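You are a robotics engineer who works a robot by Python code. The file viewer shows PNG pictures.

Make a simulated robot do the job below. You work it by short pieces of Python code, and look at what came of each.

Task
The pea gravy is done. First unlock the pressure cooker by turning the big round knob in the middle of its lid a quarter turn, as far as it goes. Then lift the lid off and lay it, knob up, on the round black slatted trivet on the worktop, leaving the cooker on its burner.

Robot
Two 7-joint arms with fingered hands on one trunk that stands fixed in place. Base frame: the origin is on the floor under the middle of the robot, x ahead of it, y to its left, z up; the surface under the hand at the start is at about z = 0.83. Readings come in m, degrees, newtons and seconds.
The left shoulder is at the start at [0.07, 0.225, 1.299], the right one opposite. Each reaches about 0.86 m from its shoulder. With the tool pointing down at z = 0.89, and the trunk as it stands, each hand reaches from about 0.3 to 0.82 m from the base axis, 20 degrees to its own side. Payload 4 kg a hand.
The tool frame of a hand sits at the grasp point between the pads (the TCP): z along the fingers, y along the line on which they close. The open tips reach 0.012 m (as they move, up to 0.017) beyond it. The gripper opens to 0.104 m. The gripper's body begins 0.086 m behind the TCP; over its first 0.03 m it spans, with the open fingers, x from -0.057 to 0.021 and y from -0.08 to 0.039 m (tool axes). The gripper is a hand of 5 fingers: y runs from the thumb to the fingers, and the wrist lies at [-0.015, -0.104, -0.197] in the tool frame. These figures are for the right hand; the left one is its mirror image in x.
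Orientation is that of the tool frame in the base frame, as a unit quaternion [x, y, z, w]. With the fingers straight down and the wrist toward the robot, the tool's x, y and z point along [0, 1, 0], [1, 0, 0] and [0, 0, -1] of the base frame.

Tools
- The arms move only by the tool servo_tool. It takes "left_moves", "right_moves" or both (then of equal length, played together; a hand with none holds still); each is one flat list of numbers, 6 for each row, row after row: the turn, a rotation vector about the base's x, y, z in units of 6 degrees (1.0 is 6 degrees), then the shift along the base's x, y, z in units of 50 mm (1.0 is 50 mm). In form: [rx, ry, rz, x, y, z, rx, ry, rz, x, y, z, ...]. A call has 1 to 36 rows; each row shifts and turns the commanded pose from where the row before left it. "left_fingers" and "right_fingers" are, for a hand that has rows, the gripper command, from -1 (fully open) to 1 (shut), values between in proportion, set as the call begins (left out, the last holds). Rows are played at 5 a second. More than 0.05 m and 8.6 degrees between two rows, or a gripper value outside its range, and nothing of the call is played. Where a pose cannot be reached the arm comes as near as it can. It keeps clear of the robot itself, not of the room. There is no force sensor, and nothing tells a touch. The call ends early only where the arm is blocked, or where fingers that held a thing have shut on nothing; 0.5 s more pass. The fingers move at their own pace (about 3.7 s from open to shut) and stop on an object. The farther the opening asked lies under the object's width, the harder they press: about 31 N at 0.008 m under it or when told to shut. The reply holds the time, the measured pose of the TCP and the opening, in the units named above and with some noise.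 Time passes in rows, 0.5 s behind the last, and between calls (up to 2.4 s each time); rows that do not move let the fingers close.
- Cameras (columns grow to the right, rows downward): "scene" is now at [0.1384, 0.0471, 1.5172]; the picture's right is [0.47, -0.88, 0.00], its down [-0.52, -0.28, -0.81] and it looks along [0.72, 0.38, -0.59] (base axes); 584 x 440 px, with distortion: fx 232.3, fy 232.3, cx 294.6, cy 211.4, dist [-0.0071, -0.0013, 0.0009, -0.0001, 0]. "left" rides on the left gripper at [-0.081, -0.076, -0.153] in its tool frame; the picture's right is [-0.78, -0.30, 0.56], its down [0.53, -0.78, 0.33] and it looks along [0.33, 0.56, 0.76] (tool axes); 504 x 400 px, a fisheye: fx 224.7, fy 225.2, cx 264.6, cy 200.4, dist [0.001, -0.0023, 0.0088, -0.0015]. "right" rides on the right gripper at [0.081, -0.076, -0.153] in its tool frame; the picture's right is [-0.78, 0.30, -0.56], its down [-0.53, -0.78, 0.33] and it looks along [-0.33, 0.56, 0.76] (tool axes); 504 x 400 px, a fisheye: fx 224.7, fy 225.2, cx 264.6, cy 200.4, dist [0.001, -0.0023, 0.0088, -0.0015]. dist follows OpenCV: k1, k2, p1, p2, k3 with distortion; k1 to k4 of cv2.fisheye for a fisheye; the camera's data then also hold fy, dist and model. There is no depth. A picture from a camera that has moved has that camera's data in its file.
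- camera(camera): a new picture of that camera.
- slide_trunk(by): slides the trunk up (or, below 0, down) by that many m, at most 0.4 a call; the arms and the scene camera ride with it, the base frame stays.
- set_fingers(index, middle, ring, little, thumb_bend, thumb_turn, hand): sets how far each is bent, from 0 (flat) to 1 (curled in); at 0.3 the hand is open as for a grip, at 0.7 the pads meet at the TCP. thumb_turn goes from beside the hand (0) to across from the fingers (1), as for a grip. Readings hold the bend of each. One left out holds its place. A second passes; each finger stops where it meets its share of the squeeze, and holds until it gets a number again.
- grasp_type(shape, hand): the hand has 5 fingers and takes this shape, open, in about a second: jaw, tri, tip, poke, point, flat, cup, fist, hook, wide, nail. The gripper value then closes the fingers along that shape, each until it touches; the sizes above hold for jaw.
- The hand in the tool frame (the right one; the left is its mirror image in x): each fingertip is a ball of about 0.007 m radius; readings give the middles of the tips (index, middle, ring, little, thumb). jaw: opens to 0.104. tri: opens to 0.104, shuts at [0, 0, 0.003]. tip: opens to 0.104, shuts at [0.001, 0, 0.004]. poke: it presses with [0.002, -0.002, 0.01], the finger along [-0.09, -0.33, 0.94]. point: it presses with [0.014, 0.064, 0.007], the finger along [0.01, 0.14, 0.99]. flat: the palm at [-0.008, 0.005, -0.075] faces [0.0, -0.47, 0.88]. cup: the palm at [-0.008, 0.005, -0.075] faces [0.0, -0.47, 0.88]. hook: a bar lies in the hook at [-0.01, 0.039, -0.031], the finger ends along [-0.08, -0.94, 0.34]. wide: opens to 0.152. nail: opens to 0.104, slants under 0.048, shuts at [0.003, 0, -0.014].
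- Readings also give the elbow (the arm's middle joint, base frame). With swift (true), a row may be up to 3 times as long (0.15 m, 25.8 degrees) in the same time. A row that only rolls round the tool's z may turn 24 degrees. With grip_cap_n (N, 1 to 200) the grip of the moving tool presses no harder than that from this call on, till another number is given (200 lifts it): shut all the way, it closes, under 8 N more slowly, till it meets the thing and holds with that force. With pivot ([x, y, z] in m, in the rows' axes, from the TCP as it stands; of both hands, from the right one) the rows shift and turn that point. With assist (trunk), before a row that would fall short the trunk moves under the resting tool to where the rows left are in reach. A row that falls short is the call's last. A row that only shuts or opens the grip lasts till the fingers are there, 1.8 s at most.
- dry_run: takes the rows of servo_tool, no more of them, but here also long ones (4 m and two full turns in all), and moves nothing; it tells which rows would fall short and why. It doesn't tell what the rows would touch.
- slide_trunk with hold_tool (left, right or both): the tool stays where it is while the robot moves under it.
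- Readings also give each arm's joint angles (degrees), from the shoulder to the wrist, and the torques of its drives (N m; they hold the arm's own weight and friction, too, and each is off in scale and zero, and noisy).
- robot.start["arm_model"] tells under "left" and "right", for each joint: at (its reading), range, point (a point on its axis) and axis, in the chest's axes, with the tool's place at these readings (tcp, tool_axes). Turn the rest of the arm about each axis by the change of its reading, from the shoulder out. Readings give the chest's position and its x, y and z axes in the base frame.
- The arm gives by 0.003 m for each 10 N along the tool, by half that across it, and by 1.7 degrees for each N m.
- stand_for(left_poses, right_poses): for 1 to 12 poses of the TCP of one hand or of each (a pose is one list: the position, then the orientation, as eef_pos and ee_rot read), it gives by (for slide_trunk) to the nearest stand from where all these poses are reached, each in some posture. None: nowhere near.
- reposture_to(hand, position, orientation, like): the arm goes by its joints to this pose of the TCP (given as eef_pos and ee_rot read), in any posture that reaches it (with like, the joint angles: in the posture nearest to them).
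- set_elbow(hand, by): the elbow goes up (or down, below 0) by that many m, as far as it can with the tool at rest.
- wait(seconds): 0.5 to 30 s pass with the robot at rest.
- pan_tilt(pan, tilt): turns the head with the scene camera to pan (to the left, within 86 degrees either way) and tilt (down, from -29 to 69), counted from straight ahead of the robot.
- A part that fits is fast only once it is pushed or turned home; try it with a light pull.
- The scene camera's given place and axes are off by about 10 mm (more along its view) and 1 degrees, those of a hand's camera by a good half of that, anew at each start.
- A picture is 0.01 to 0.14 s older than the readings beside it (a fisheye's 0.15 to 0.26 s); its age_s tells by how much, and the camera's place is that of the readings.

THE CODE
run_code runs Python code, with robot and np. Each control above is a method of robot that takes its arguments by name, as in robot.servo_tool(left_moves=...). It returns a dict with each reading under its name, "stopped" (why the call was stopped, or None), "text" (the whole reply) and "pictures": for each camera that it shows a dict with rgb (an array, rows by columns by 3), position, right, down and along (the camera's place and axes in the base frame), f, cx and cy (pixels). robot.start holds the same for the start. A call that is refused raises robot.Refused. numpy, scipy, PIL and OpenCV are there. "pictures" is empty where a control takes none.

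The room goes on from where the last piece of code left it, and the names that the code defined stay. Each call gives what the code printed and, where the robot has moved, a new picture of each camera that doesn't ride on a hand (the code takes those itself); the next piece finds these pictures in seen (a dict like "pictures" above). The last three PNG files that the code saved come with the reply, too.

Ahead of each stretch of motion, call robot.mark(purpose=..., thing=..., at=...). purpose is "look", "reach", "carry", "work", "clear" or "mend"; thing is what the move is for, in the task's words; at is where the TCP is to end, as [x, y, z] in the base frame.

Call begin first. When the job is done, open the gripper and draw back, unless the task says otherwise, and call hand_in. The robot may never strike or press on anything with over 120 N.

Request:
begin()

```text
The code runs in /workdir/runs/start0.
t: 0.0
left_eef_pos: [0.4775, 0.4114, 1.3834]
left_ee_rot: [0.707, 0.707, 0.0, 0.0]
left_gripper_width: 0.1035
left_shape: jaw
left_bend: [0.3, 0.3, 0.3, 0.3, 0.3, 0.97]
left_fingertips: [[-0.0059, 0.0579, 0.003], [0.0108, 0.0585, 0.0032], [0.0278, 0.0598, 0.0005], [0.0433, 0.0571, -0.0186], [-0.0001, -0.0582, 0.0019]]
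left_joint angles: [-7.9, 115.6, 38.0, 95.7, 107.1, -78.9, 21.2]
left_joint torques: [8.93, 9.18, 5.66, -2.33, -0.13, 1.0, 0.02]
left_elbow: [0.1063, 0.5153, 1.4493]
right_eef_pos: [0.5254, -0.0682, 1.4672]
right_ee_rot: [0.707, 0.708, -0.001, -0.001]
right_gripper_width: 0.1039
right_shape: jaw
right_bend: [0.3, 0.3, 0.3, 0.3, 0.3, 0.97]
right_fingertips: [[0.0061, 0.0578, 0.0035], [-0.0107, 0.0586, 0.0043], [-0.0285, 0.0588, -0.0001], [-0.0433, 0.0567, -0.0189], [-0.0004, -0.0594, 0.0021]]
right_joint angles: [127.5, 20.5, -76.0, 76.8, -92.8, 103.9, -124.0]
right_joint torques: [14.55, -0.13, 4.69, -1.87, -0.68, -0.56, -0.01]
right_elbow: [0.3179, -0.32, 1.4936]
trunk travel left (down, up): [-0.794, 0.146]
chest position: [-0.0001, 0.0002, 1.299]
chest axes: [[1.0, -0.0002, -0.0002], [0.0002, 1.0, -0.0001], [0.0002, 0.0001, 1.0]]
head pan, tilt: [28.1, 35.8]
at 0 s; pictures: scene
```

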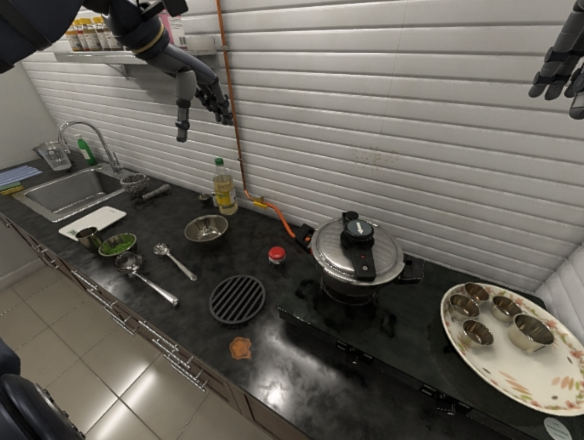

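```python
from PIL import Image
import cv2
print(robot.start.keys())
p=robot.start['pictures']['scene']
print({k:v for k,v in p.items() if k!='rgb'})
print(robot.start['arm_model'])
def save(p,name,box=None,s=1):
    im=Image.fromarray(p['rgb'] if isinstance(p,dict) else p)
    if box: im=im.crop(box)
    im=im.resize((int(im.width*s),int(im.height*s)),Image.LANCZOS)
    im.save(name)
save(p,'a.png',(190,180,450,360),4)
L=robot.camera(camera='left')['pictures']['left'];R=robot.camera(camera='right')['pictures']['right']
save(L,'l.png',s=2);save(R,'r.png',s=2)
print({k:v for k,v in L.items() if k!='rgb'});print({k:v for k,v in R.items() if k!='rgb'})
```

```text
dict_keys(['stopped', 'text', 't', 'left_eef_pos', 'left_ee_rot', 'left_gripper_width', 'left_shape', 'left_bend', 'left_fingertips', 'left_joint angles', 'left_joint torques', 'left_elbow', 'right_eef_pos', 'right_ee_rot', 'right_gripper_width', 'right_shape', 'right_bend', 'right_fingertips', 'right_joint angles', 'right_joint torques', 'right_elbow', 'trunk travel left (down, up)', 'chest position', 'chest axes', 'head pan, tilt', 'pictures', 'arm_model'])
{'position': array([0.1384, 0.0471, 1.5172]), 'right': array([ 0.4702, -0.8826,  0.    ]), 'down': array([-0.5166, -0.2753, -0.8108]), 'along': array([ 0.7156,  0.3812, -0.5854]), 'f': 232.3, 'cx': 294.6, 'cy': 211.4, 'fy': 232.3, 'dist': array([-0.0071, -0.0013,  0.0009, -0.0001,  0.    ]), 'model': 'radial', 'age_s': 0.025}
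{'left': {'at': [-7.9, 115.59, 38.0, 95.66, 107.07, -78.9, 21.17], 'range': [[-66.0, 170.0], [-23.0, 147.0], [-147.0, 147.0], [2.0, 144.0], [-164.0, 164.0], [-115.0, 115.0], [-172.0, 172.0]], 'point': [[0.0698, 0.1548, 0.0001], [0.0698, 0.2248, 0.0001], [0.0756, 0.3141, 0.0425], [0.1065, 0.5171, 0.1502], [0.1933, 0.4994, 0.199], [0.3718, 0.4249, 0.2828], [0.4049, 0.4249, 0.2389]], 'axis': [[0.0, -1.0, -0.0001], [0.9905, 0.0, -0.1373], [-0.0593, -0.9018, -0.428], [0.5124, 0.3405, -0.7884], [-0.8467, 0.3537, -0.3975], [-0.2876, -0.9327, -0.2174], [-0.6022, -0.0004, 0.7983]], 'slides': [False, False, False, False, False, False, False], 'tcp': [0.4764, 0.4099, 0.0856], 'tool_axes': [[-0.0008, 1.0, -0.0001], [1.0, 0.0008, 0.0005], [0.0005, -0.0001, -1.0]]}, 'right': {'at': [127.53, 20.47, -75.97, 76.76, -92.78, 103.94, -123.99], 'range': [[-66.0, 170.0], [-23.0, 147.0], [-147.0, 147.0], [2.0, 144.0], [-164.0, 164.0], [-115.0, 115.0], [-172.0, 172.0]], 'point': [[0.0698, -0.1552, 0.0001], [0.0698, -0.2252, 0.0], [0.1433, -0.2598, 0.0566], [0.3173, -0.3224, 0.1964], [0.3598, -0.2536, 0.2572], [0.4206, -0.084, 0.3666], [0.4537, -0.084, 0.3227]], 'axis': [[0.0, -1.0, -0.0001], [0.6093, 0.0001, -0.7929], [0.7429, -0.3498, 0.5708], [-0.6584, -0.2272, 0.7176], [0.2882, 0.8046, 0.5191], [-0.6626, 0.559, -0.4985], [0.6014, 0.0005, -0.7989]], 'slides': [False, False, False, False, False, False, False], 'tcp': [0.5249, -0.0689, 0.1693], 'tool_axes': [[-0.0003, 1.0, 0.0004], [1.0, 0.0003, -0.0005], [-0.0005, 0.0004, -1.0]]}}
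{'position': array([0.4006, 0.3272, 1.5361]), 'right': array([-0.296 , -0.7767, -0.5559]), 'down': array([-0.7781,  0.5337, -0.3313]), 'along': array([ 0.554 ,  0.3344, -0.7624]), 'f': 224.7, 'cx': 264.6, 'cy': 200.4, 'fy': 225.2, 'dist': array([ 0.001 , -0.0023,  0.0088, -0.0015]), 'model': 'fisheye', 'age_s': 0.2}
{'position': array([0.4483, 0.0135, 1.6215]), 'right': array([ 0.295 , -0.7768,  0.5564]), 'down': array([-0.7779, -0.5334, -0.3322]), 'along': array([ 0.5548, -0.3348, -0.7616]), 'f': 224.7, 'cx': 264.6, 'cy': 200.4, 'fy': 225.2, 'dist': array([ 0.001 , -0.0023,  0.0088, -0.0015]), 'model': 'fisheye', 'age_s': 0.235}
at 0 s; pictures: a.png, l.png, r.png
```

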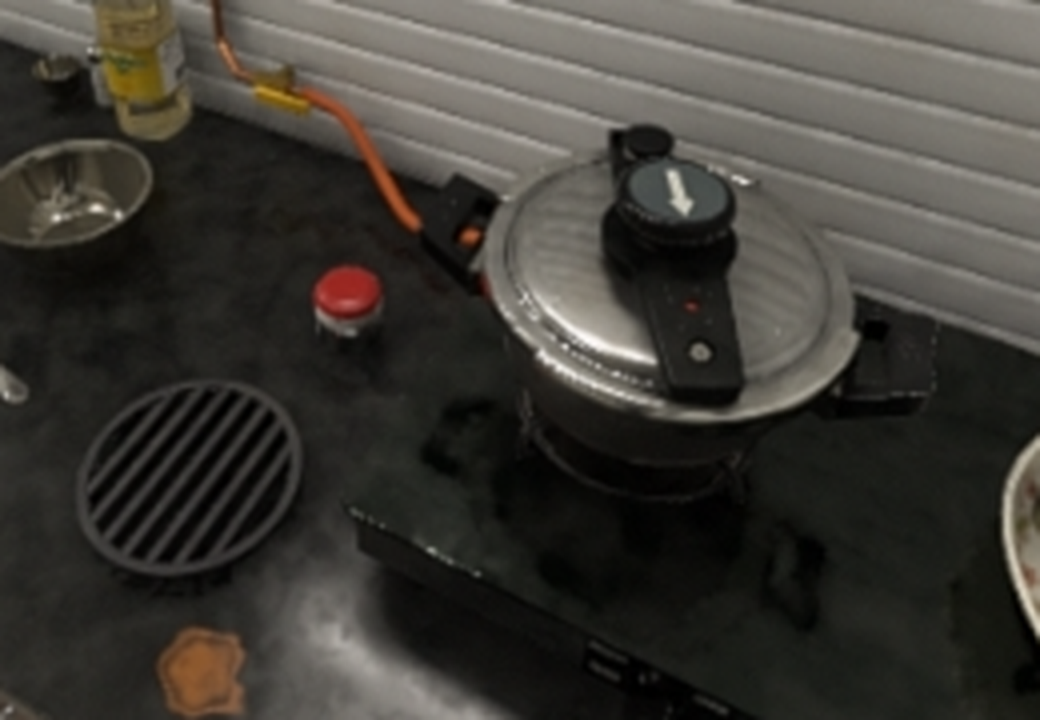

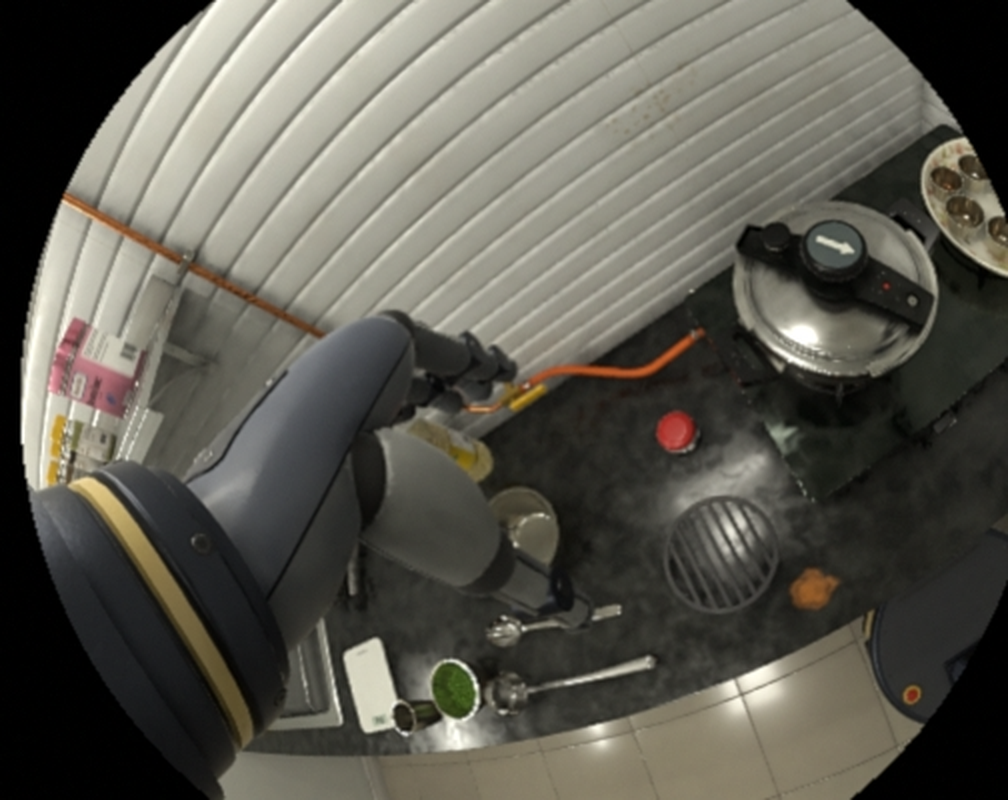

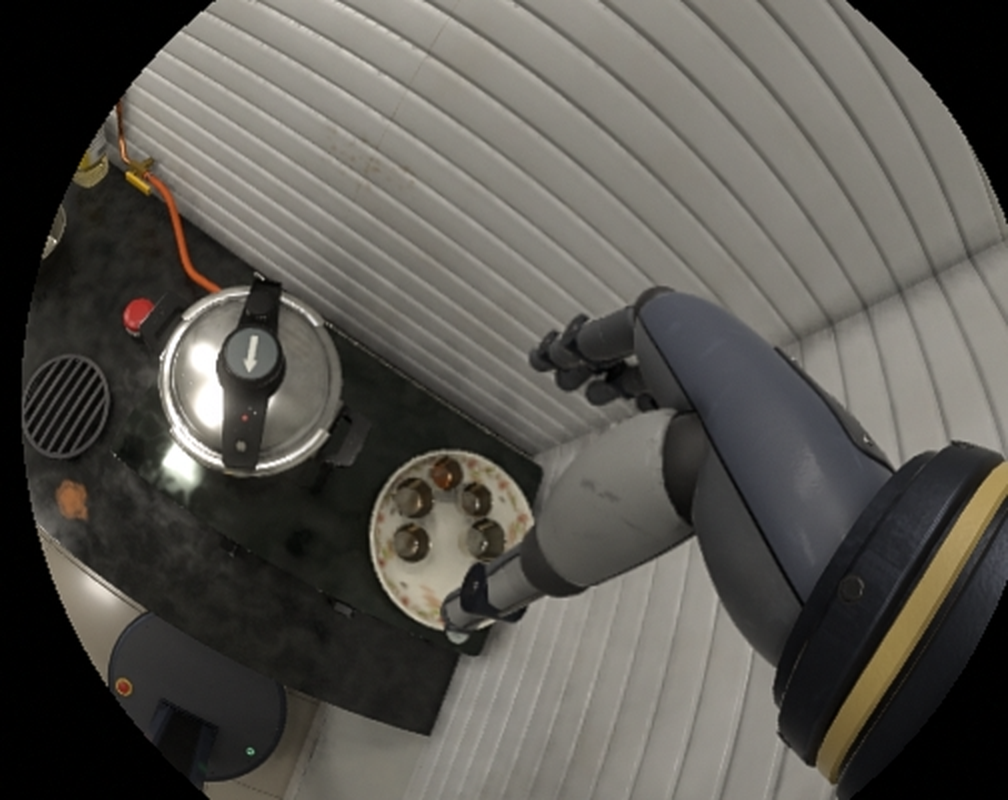

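```python
S=p
def avg(cam,n=6):
    ps=[robot.camera(camera=cam)['pictures'][cam] for _ in range(n)]
    q=dict(ps[-1]); q['rgb']=np.mean([x['rgb'].astype(float) for x in ps],0).round().astype(np.uint8)
    for k in ['position','right','down','along']: q[k]=np.mean([x[k] for x in ps],0)
    return q
def ray(p,u,v):
    K=np.array([[p['f'],0,p['cx']],[0,p['fy'],p['cy']],[0,0,1.]])
    pt=np.array([[[u,v]]],float)
    if p['model']=='fisheye':
        xd=(u-p['cx'])/p['f'];yd=(v-p['cy'])/p['fy'];td=np.hypot(xd,yd);k=p['dist'];t=td
        for i in range(20): t=td/(1+k[0]*t**2+k[1]*t**4+k[2]*t**6+k[3]*t**8)
        d=np.array([xd/td*np.sin(t),yd/td*np.sin(t),np.cos(t)])
    else:
        x,y=cv2.undistortPoints(pt,K,p['dist'])[0,0]; d=np.array([x,y,1.])
    d=d[0]*p['right']+d[1]*p['down']+d[2]*p['along']
    return p['position'],d/np.linalg.norm(d)
def proj(p,X):
    X=np.atleast_2d(X)-p['position']
    c=np.stack([X@p['right'],X@p['down'],X@p['along']],1)
    if p['model']=='fisheye':
        r=np.hypot(c[:,0],c[:,1]);t=np.arctan2(r,c[:,2]);k=p['dist']
        td=t*(1+k[0]*t**2+k[1]*t**4+k[2]*t**6+k[3]*t**8)
        return np.stack([p['cx']+p['f']*td*c[:,0]/r,p['cy']+p['fy']*td*c[:,1]/r],1)
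    K=np.array([[p['f'],0,p['cx']],[0,p['fy'],p['cy']],[0,0,1.]])
    return cv2.projectPoints(c,np.zeros(3),np.zeros(3),K,p['dist'])[0][:,0]
def tri(*obs):
    A=np.zeros((3,3));b=np.zeros(3);rs=[ray(*o) for o in obs]
    for o,d in rs:
        M=np.eye(3)-np.outer(d,d);A+=M;b+=M@o
    X=np.linalg.solve(A,b)
    return X.round(4),[round(float(np.linalg.norm(np.cross(X-o,d))),4) for o,d in rs]
def onz(p,u,v,z):
    o,d=ray(p,u,v);return o+d*(z-o[2])/d[2]
from PIL import ImageDraw
def zoom(p,name,box,s=8,pts=None,gamma=0.7,step=10):
    a=(255*(p['rgb']/255.)**gamma).astype(np.uint8)
    im=Image.fromarray(a).crop(box);im=im.resize((im.width*s,im.height*s),Image.BICUBIC)
    d=ImageDraw.Draw(im)
    for u in range((box[0]//step+1)*step,box[2],step):
        x=(u-box[0]+.5)*s;d.line([x,0,x,8],fill='yellow');d.text((x+2,8),str(u),fill='yellow')
    for v in range((box[1]//step+1)*step,box[3],step):
        y=(v-box[1]+.5)*s;d.line([0,y,8,y],fill='yellow');d.text((10,y-4),str(v),fill='yellow')
    if pts is not None:
        for u,v in proj(p,pts):
            x=(u-box[0]+.5)*s;y=(v-box[1]+.5)*s;d.ellipse([x-1.5,y-1.5,x+1.5,y+1.5],fill='lime')
    im.save(name)
S=avg('scene');L=avg('left');R=avg('right')
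zoom(S,'a.png',(295,200,430,315),8)
zoom(L,'l.png',(355,85,480,205),8)
zoom(R,'r.png',(65,125,195,250),8)
```

```text
at 0 s; pictures: a.png, l.png, r.png
```

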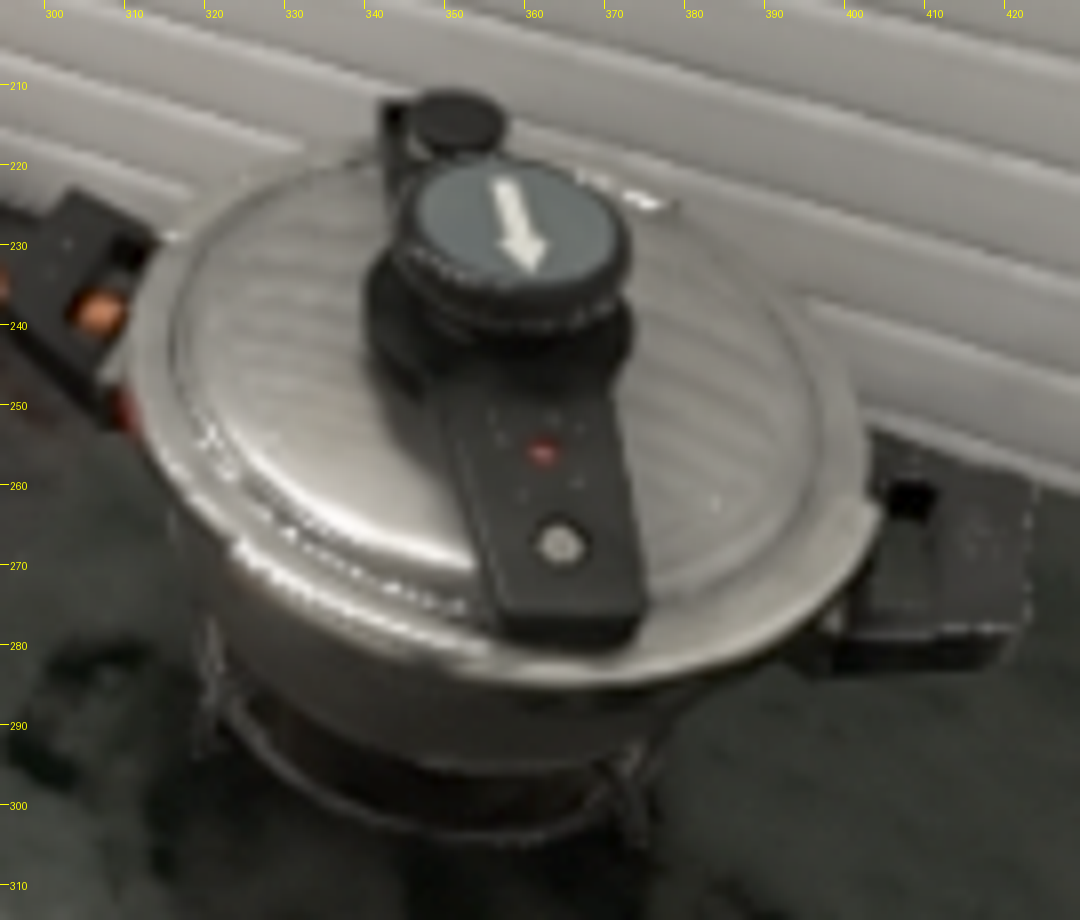

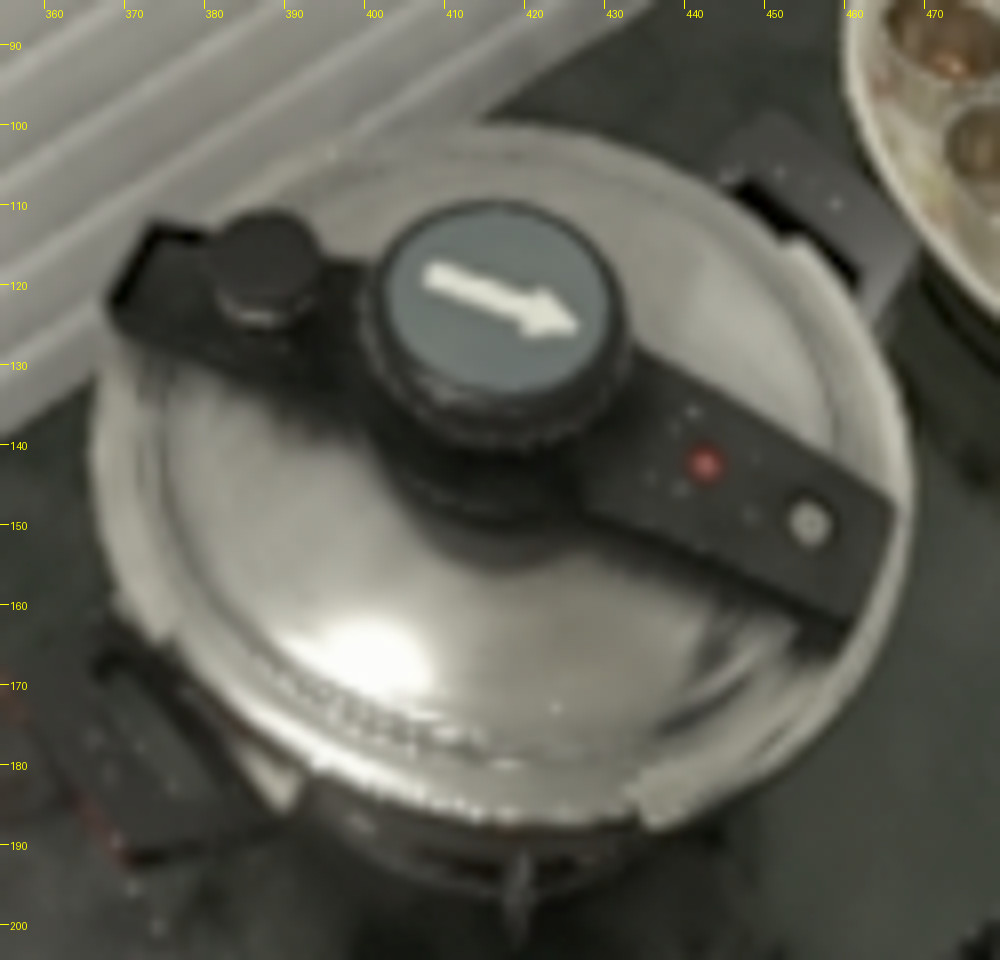

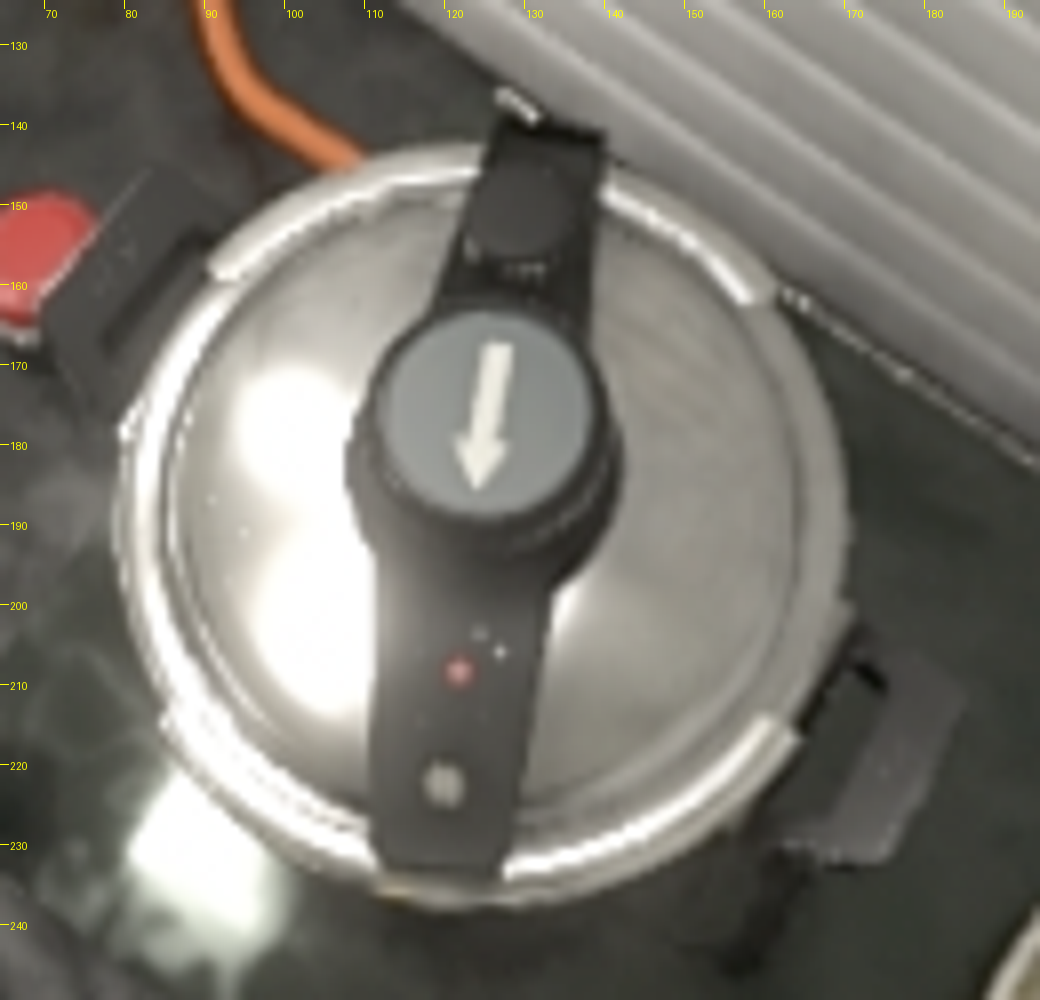

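```python
def z2(p,box,x,y,s=8): return (p,x/s+box[0]-.5,y/s+box[1]-.5)
bs,bl,br=(295,200),(355,85),(65,125)
feat={'tip':((535,275),(582,327),(476,492)),'tail':((503,178),(425,272),(500,343)),'red':((542,452),(705,464),(459,670)),'silver':((561,544),(810,523),(444,785)),'top':((517,222),(497,301),(486,414)),'valve':((458,122),(267,258),(520,207))}
for k,(a,b,c) in feat.items():
    print(k,tri(z2(S,bs,*a),z2(L,bl,*b),z2(R,br,*c)),tri(z2(L,bl,*b),z2(R,br,*c)))
zoom(S,'a.png',(195,235,305,370),7)
zoom(L,'l.png',(315,195,430,315),8)
zoom(R,'r.png',(0,135,100,270),7)
```

```text
tip (array([0.6149, 0.1148, 1.1327]), [0.0116, 0.0049, 0.0131]) (array([0.6087, 0.1217, 1.1552]), [0.0028, 0.0028])
tail (array([0.655 , 0.1364, 1.1348]), [0.0108, 0.004, 0.0124]) (array([0.6476, 0.142 , 1.1552]), [0.0032, 0.0032])
red (array([0.5806, 0.0968, 1.0934]), [0.0116, 0.0054, 0.0132]) (array([0.5758, 0.1046, 1.1185]), [0.0023, 0.0023])
silver (array([0.5507, 0.0826, 1.0892]), [0.0117, 0.0056, 0.0134]) (array([0.5473, 0.0912, 1.1148]), [0.0021, 0.0021])
top (array([0.6358, 0.1267, 1.1334]), [0.011, 0.004, 0.0124]) (array([0.629, 0.133, 1.154]), [0.0028, 0.0028])
valve (array([0.6984, 0.1623, 1.1218]), [0.0112, 0.0046, 0.0139]) (array([0.689 , 0.1667, 1.1441]), [0.0052, 0.0052])
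at 0 s; pictures: a.png, l.png, r.png
```

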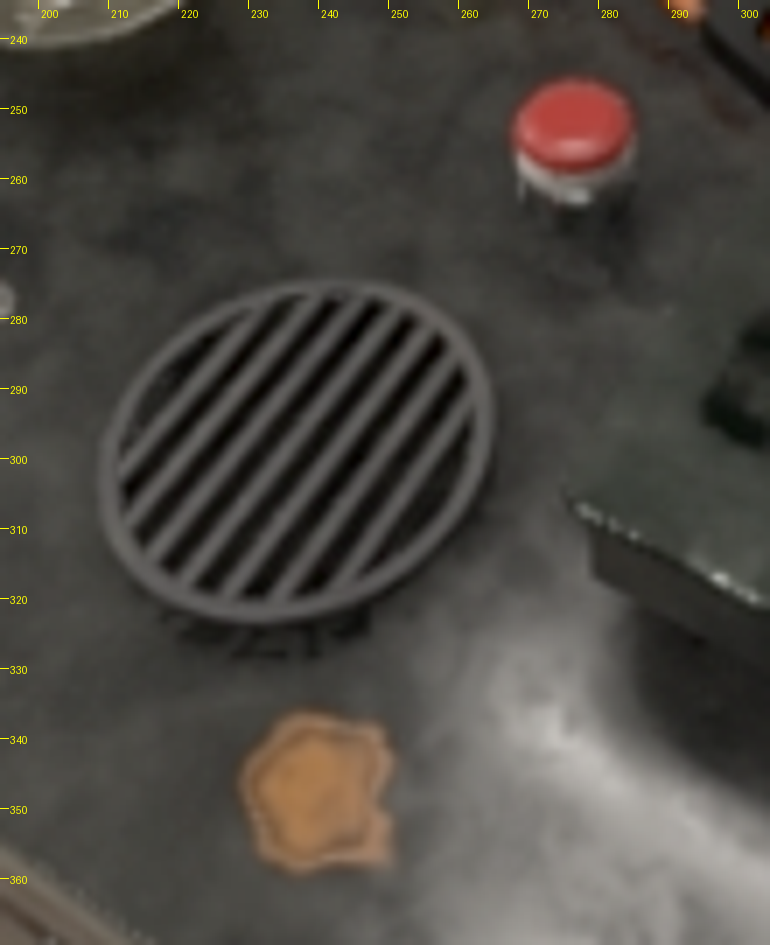

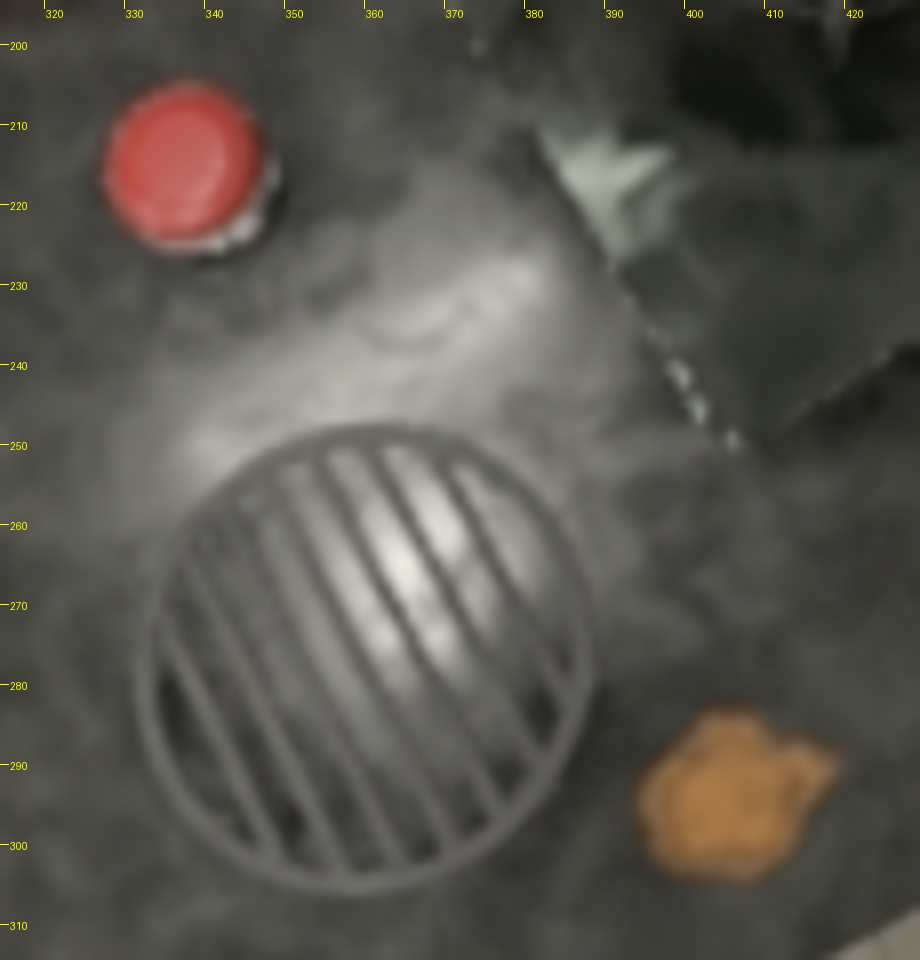

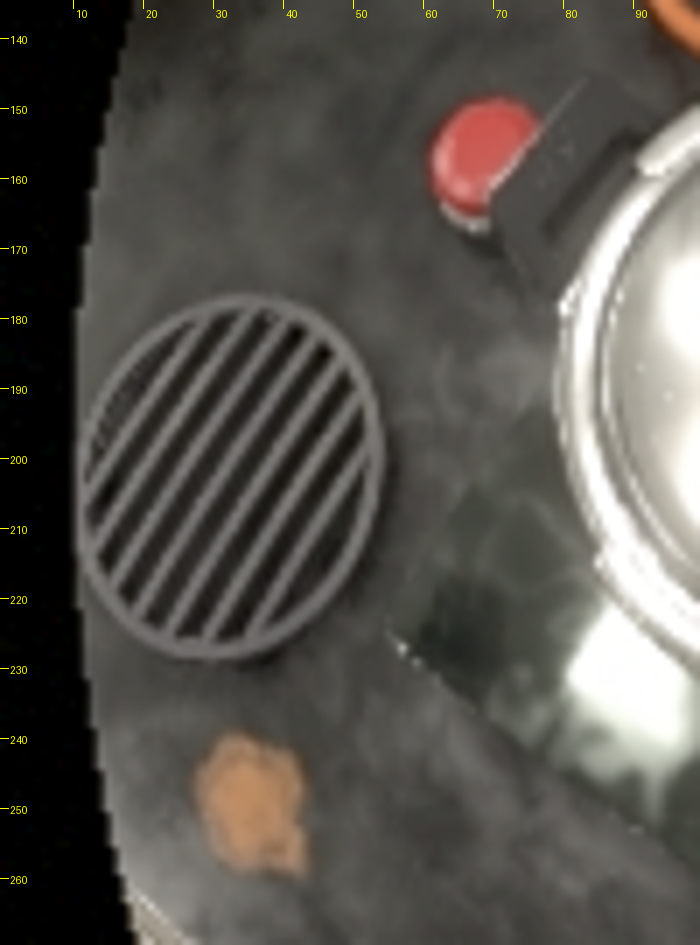

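```python
zoom(S,'a.png',(160,50,290,220),6)
zoom(L,'l.png',(190,140,330,325),6)
zoom(R,'r.png',(170,140,335,330),6)
```

```text
at 0 s; pictures: a.png, l.png, r.png
```

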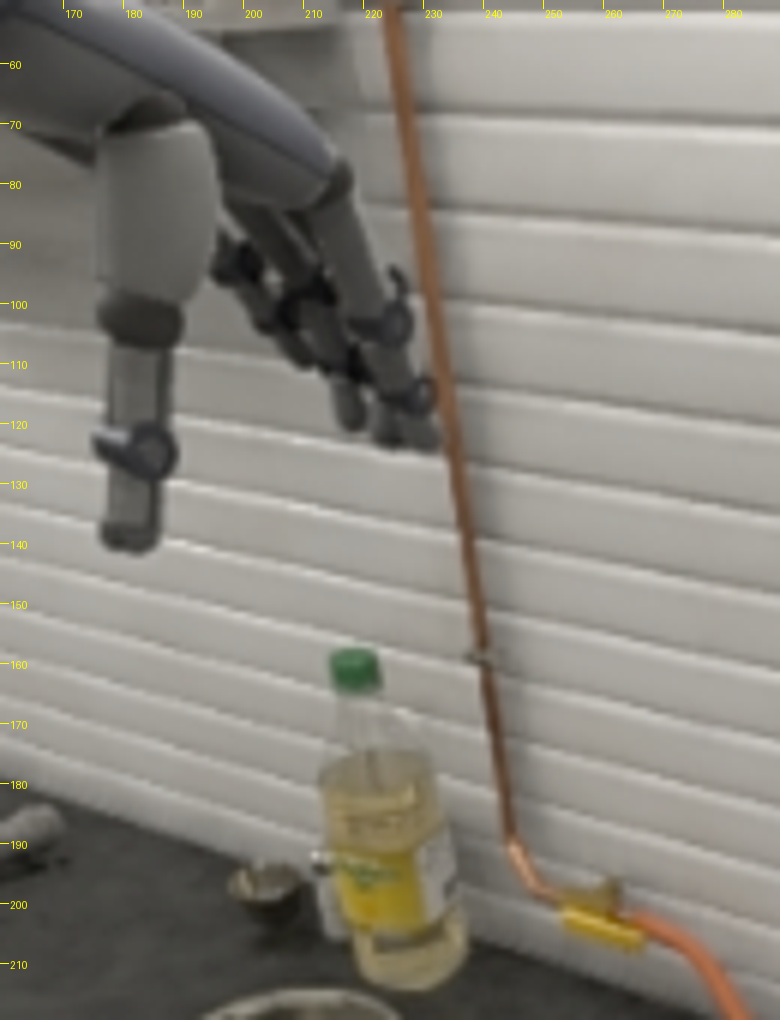

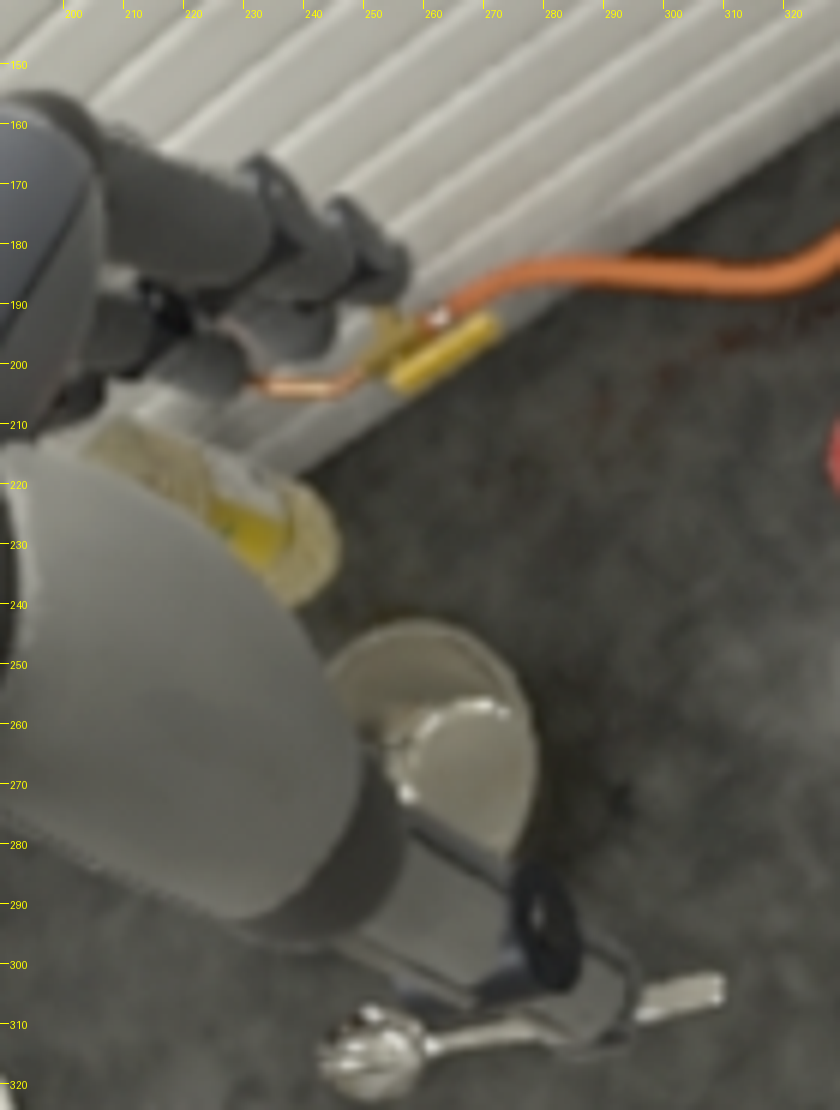

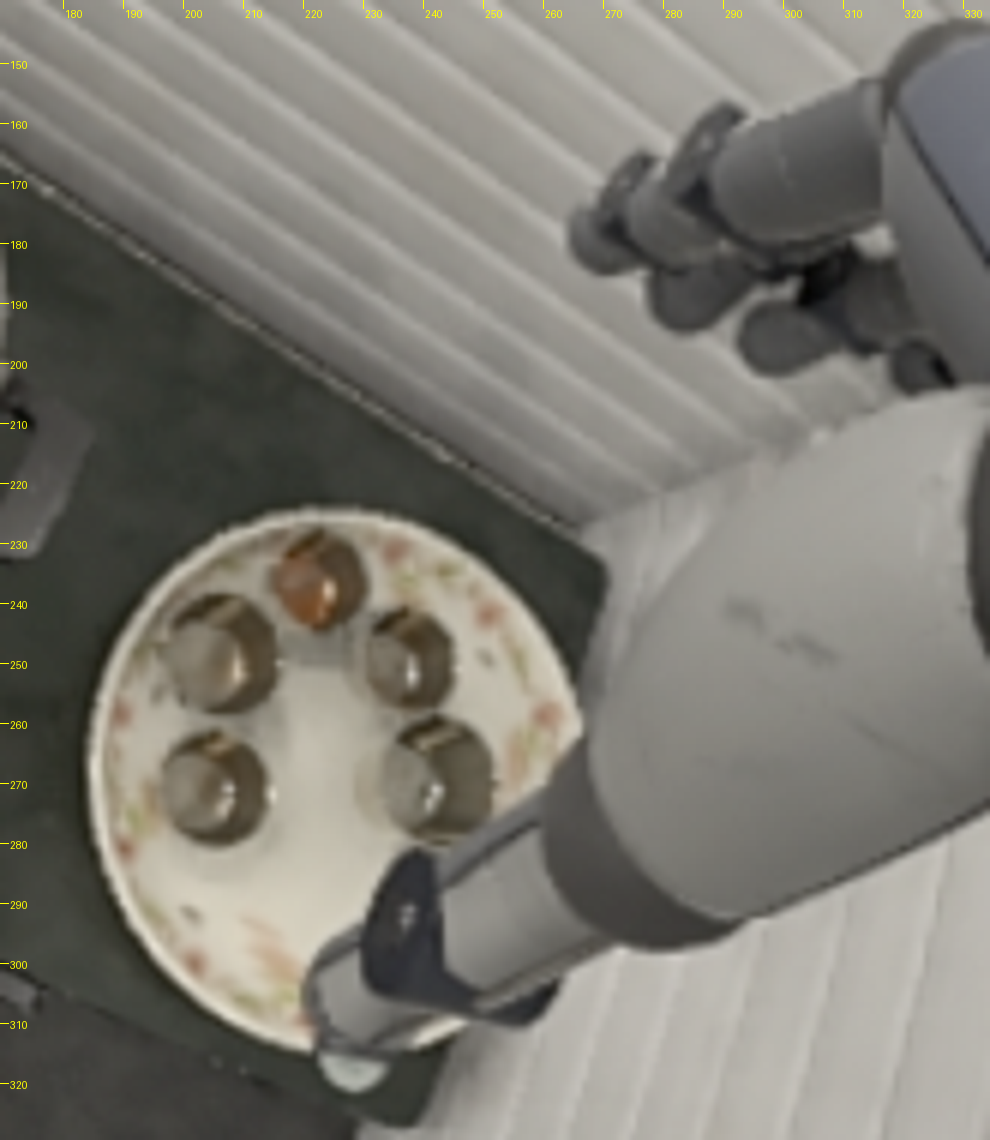

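```python
zoom(S,'a.png',(500,10,584,130),8)
zoom(S,'b.png',(430,270,584,420),6)
zoom(R,'r.png',(30,40,220,155),6)
```

```text
at 0 s; pictures: a.png, b.png, r.png
```

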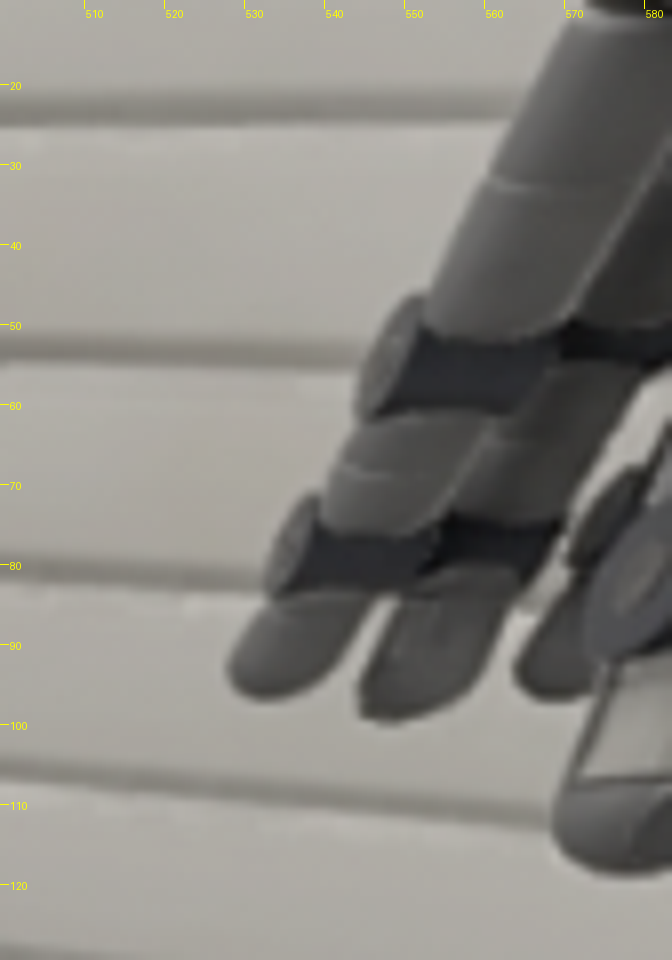

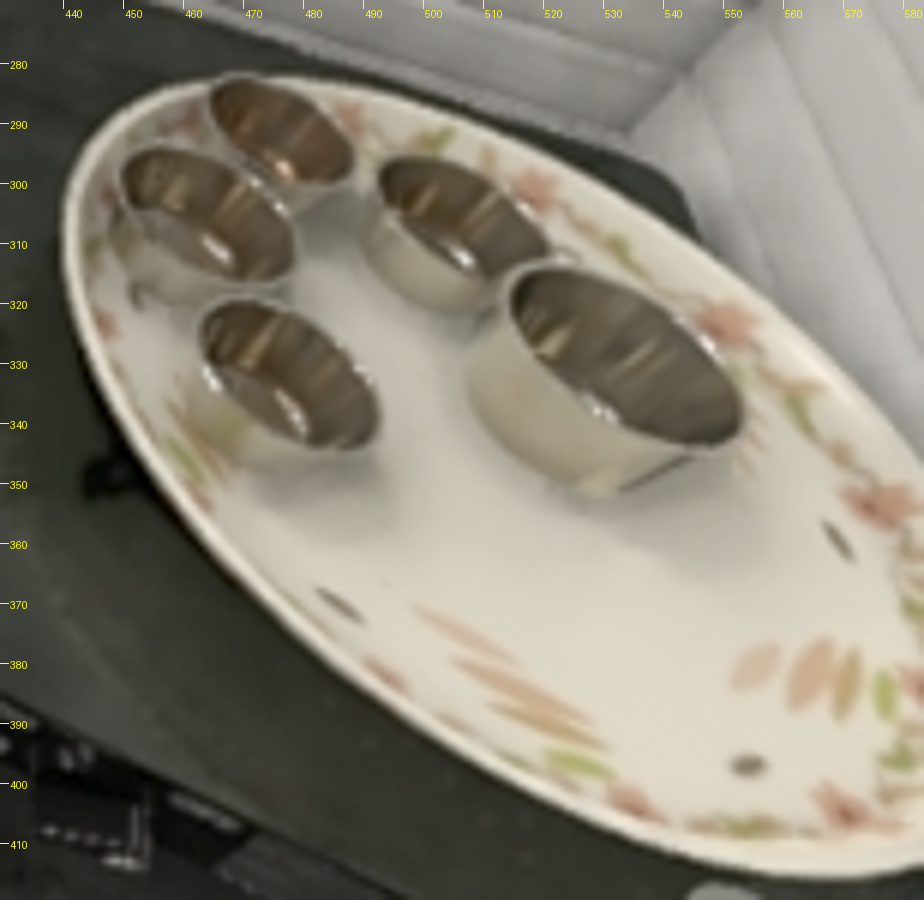

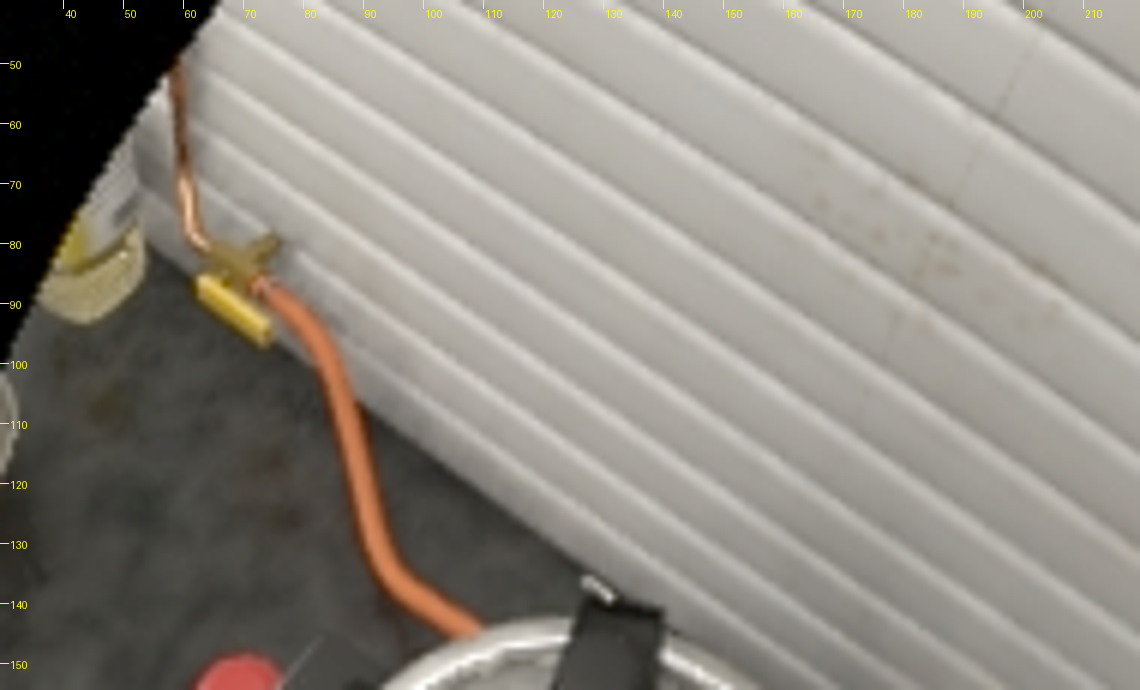

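```python
from scipy.optimize import least_squares
from scipy.spatial.transform import Rotation as Ro
S['cam']=0;L['cam']=1;R['cam']=2
def corr(p,c):
    e=c[p['cam']*6:p['cam']*6+6];M=np.stack([p['right'],p['down'],p['along']],1)
    U,_,V=np.linalg.svd(M);M=U@V
    q=dict(p);q['position']=p['position']+M@e[:3];M2=M@Ro.from_rotvec(e[3:]).as_matrix()
    q['right'],q['down'],q['along']=M2.T;return q
OBS={}
for k,(a,b,c) in feat.items(): OBS[k]=[z2(S,bs,*a),z2(L,bl,*b),z2(R,br,*c)]
OBS['stain']=[z2(S,(195,235),318,793,7),z2(L,(315,195),731,797,8),z2(R,(0,135),252,803,7)]
OBS['triv']=[z2(S,(195,235),298,445,7),z2(L,(315,195),366,658,8),z2(R,(0,135),228,477,7)]
OBS['cap']=[z2(S,(195,235),574,119,7),z2(L,(315,195),181,160,8),z2(R,(0,135),484,150,7)]
OBS['yel']=[z2(S,(160,50),603,927,6),z2(L,(190,140),444,353,6),z2(R,(30,40),235,311,6)]
OBS['b1']=[z2(S,(430,270),281,131,6),z2(R,(170,140),319,579,6)]
OBS['b2']=[z2(S,(430,270),208,213,6),z2(R,(170,140),220,653,6)]
OBS['b3']=[z2(S,(430,270),289,373,6),z2(R,(170,140),215,787,6)]
OBS['b5']=[z2(S,(430,270),624,353,6),z2(R,(170,140),437,778,6)]
OBS['m1']=[z2(S,(430,270),339,604,6),z2(R,(170,140),192,914,6)]
OBS['m2']=[z2(S,(430,270),727,323,6),z2(R,(170,140),547,715,6)]
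OBS['m3']=[z2(S,(430,270),535,188,6),z2(R,(170,140),488,613,6)]
st=robot.start
def tipw(r,h,i): return np.array(r[h+'_eef_pos'])+Ro.from_quat(r[h+'_ee_rot']).apply(r[h+'_fingertips'][i])
KN=[(tipw(st,'left',0),z2(S,(160,50),423,432,6)),(tipw(st,'left',1),z2(S,(160,50),388,431,6)),(tipw(st,'left',2),z2(S,(160,50),351,414,6)),(tipw(st,'left',4),z2(S,(160,50),130,527,6)),
(tipw(st,'right',0),z2(S,(500,10),272,665,8)),(tipw(st,'right',1),z2(S,(500,10),408,683,8)),(tipw(st,'right',2),z2(S,(500,10),560,665,8)),
(tipw(st,'left',0),z2(L,(190,140),373,270,6)),(tipw(st,'left',1),z2(L,(190,140),297,322,6)),(tipw(st,'left',2),z2(L,(190,140),212,364,6)),
(tipw(st,'right',0),z2(R,(170,140),606,238,6)),(tipw(st,'right',1),z2(R,(170,140),686,293,6)),(tipw(st,'right',2),z2(R,(170,140),776,338,6))]
for X,o in KN: print(proj(o[0],X).round(1),o[1:])
ZK={'stain':(0.83,0.005)}
def BA():
    names=list(OBS);X0=np.concatenate([np.zeros(18)]+[tri(*OBS[n])[0] for n in names])
    sig=np.array([.006,.006,.01,.012,.012,.012]+[.004,.004,.006,.007,.007,.007]*2)
    def res(x):
        c=x[:18];r=[c/sig];cache={}
        def C(p):
            if id(p) not in cache: cache[id(p)]=corr(p,c)
            return cache[id(p)]
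        for i,n in enumerate(names):
            X=x[18+3*i:21+3*i]
            for p,u,v in OBS[n]: r.append((proj(C(p),X)[0]-[u,v])/0.5)
            if n in ZK: r.append([(X[2]-ZK[n][0])/ZK[n][1]])
        for X,(p,u,v) in KN: r.append((proj(C(p),X)[0]-[u,v])/1.5)
        return np.concatenate(r)
    s=least_squares(res,X0,loss='soft_l1',x_scale=0.01)
    cov=np.linalg.inv(s.jac.T@s.jac);sd=np.sqrt(np.diag(cov))
    print('cost',s.cost,len(s.fun));print(s.x[:18].reshape(3,6).round(4))
    P={n:s.x[18+3*i:21+3*i] for i,n in enumerate(names)}
    for i,n in enumerate(names): print(n,P[n].round(4),sd[18+3*i:21+3*i].round(4),[ (proj(corr(p,s.x),P[n])[0]-[u,v]).round(1).tolist() for p,u,v in OBS[n]])
    print([(proj(corr(p,s.x),X)[0]-[u,v]).round(1).tolist() for X,(p,u,v) in KN])
    return s.x[:18],P
CAL,P=BA()
```

```text
[[234.6 122.2]] (230.0, 121.5)
[[228.8 121.3]] (224.16666666666669, 121.33333333333333)
[[223.1 118.9]] (218.0, 118.5)
[[190.  136.7]] (181.16666666666666, 137.33333333333331)
[[522.1  95.3]] (533.5, 92.625)
[[537.3  97.1]] (550.5, 94.875)
[[556.7  94.8]] (569.5, 92.625)
[[250.1 188.6]] (251.66666666666666, 184.5)
[[237.6 197.4]] (239.0, 193.16666666666666)
[[223.7 204.4]] (224.83333333333334, 200.16666666666666)
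[[275.3 188. ]] (270.5, 179.16666666666666)
[[287.7 196.9]] (283.8333333333333, 188.33333333333334)
[[303.1 204.5]] (298.83333333333337, 195.83333333333334)
cost 13.00783797583011 133
[[ 0.0037 -0.0043  0.0209  0.007   0.0009 -0.001 ]
 [-0.0015  0.0044 -0.0041  0.0021  0.0028 -0.003 ]
 [ 0.0034  0.0071  0.0034 -0.0087  0.0085 -0.0046]]
tip [0.612  0.1109 1.1377] [0.0026 0.0014 0.003 ] [[-0.1, -0.3], [-0.0, 0.2], [0.2, 0.2]]
tail [0.6523 0.1322 1.1384] [0.0027 0.0014 0.003 ] [[-0.1, 0.0], [0.1, -0.0], [0.1, -0.1]]
red [0.5774 0.0933 1.1009] [0.0026 0.0014 0.0031] [[-0.1, -0.0], [0.0, -0.0], [0.0, -0.0]]
silver [0.5476 0.0795 1.0978] [0.0025 0.0014 0.0031] [[-0.1, 0.0], [0.0, -0.1], [0.0, 0.0]]
top [0.6329 0.1227 1.1376] [0.0026 0.0014 0.003 ] [[-0.3, 0.1], [0.2, -0.1], [0.2, -0.1]]
valve [0.6961 0.1577 1.1242] [0.0033 0.0016 0.0035] [[0.1, -0.1], [-0.4, -0.2], [-0.1, 0.8]]
stain [0.3549 0.3282 0.8301] [0.0035 0.0024 0.0043] [[0.0, -0.0], [-0.1, 0.0], [0.0, 0.1]]
triv [0.4689 0.4285 0.8414] [0.0036 0.0032 0.0063] [[0.3, 0.0], [-0.1, 0.2], [-0.1, -0.0]]
cap [0.6657 0.3988 0.892 ] [0.0042 0.003  0.0066] [[-0.1, 0.1], [0.1, -0.1], [0.0, -0.1]]
yel [0.8447 0.5921 0.9341] [0.008  0.0065 0.0098] [[0.1, 0.5], [0.2, -0.1], [-0.2, -1.0]]
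b1 [ 0.6915 -0.1847  1.0053] [0.0053 0.003  0.0059] [[-0.1, -0.0], [0.1, 0.1]]
b2 [ 0.6309 -0.1541  1.007 ] [0.0047 0.0026 0.0056] [[-0.2, -0.1], [0.3, 0.2]]
b3 [ 0.5713 -0.1776  1.0064] [0.0042 0.0025 0.0052] [[-0.0, -0.0], [0.0, 0.0]]
b5 [ 0.6228 -0.2778  1.0217] [0.0051 0.0038 0.0056] [[-0.1, -0.0], [0.3, 0.2]]
m1 [ 0.515  -0.2018  0.9711] [0.0043 0.0029 0.0058] [[0.1, 0.0], [-0.2, -0.1]]
m2 [ 0.6992 -0.3479  0.9781] [0.0065 0.0052 0.007 ] [[0.1, 0.0], [-0.2, -0.1]]
m3 [ 0.7343 -0.2903  0.9816] [0.0066 0.0045 0.0069] [[-0.0, -0.0], [0.1, 0.0]]
[[0.2, 0.7], [0.1, -0.1], [0.4, 0.3], [1.3, -0.4], [0.7, 0.2], [0.1, -0.2], [2.1, -0.5], [-0.3, 0.3], [-0.0, 0.4], [0.4, 0.3], [-0.3, -0.6], [-1.0, -0.5], [-0.3, 0.0]]
at 0 s; pictures: none, as the robot has not moved
```

```python
Sc,Lc,Rc=[corr(p,CAL) for p in (S,L,R)]
def circ(c,r,z,n=48): 
    t=np.linspace(0,2*np.pi,n,endpoint=False);return np.stack([c[0]+r*np.cos(t),c[1]+r*np.sin(t),np.full(n,z)],1)
K=np.array([0.6325,0.122])
pts=np.vstack([circ(K,.031,1.1376),circ(K,.038,1.128),circ(K,.038,1.116),circ(K,.122,1.075,90)])
zoom(Sc,'a.png',(295,200,430,315),8,pts,gamma=.5)
zoom(Lc,'l.png',(355,85,480,205),8,pts,gamma=.5)
zoom(Rc,'r.png',(65,125,195,250),8,pts,gamma=.5)
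```

```text
at 0 s; pictures: a.png, l.png, r.png
```

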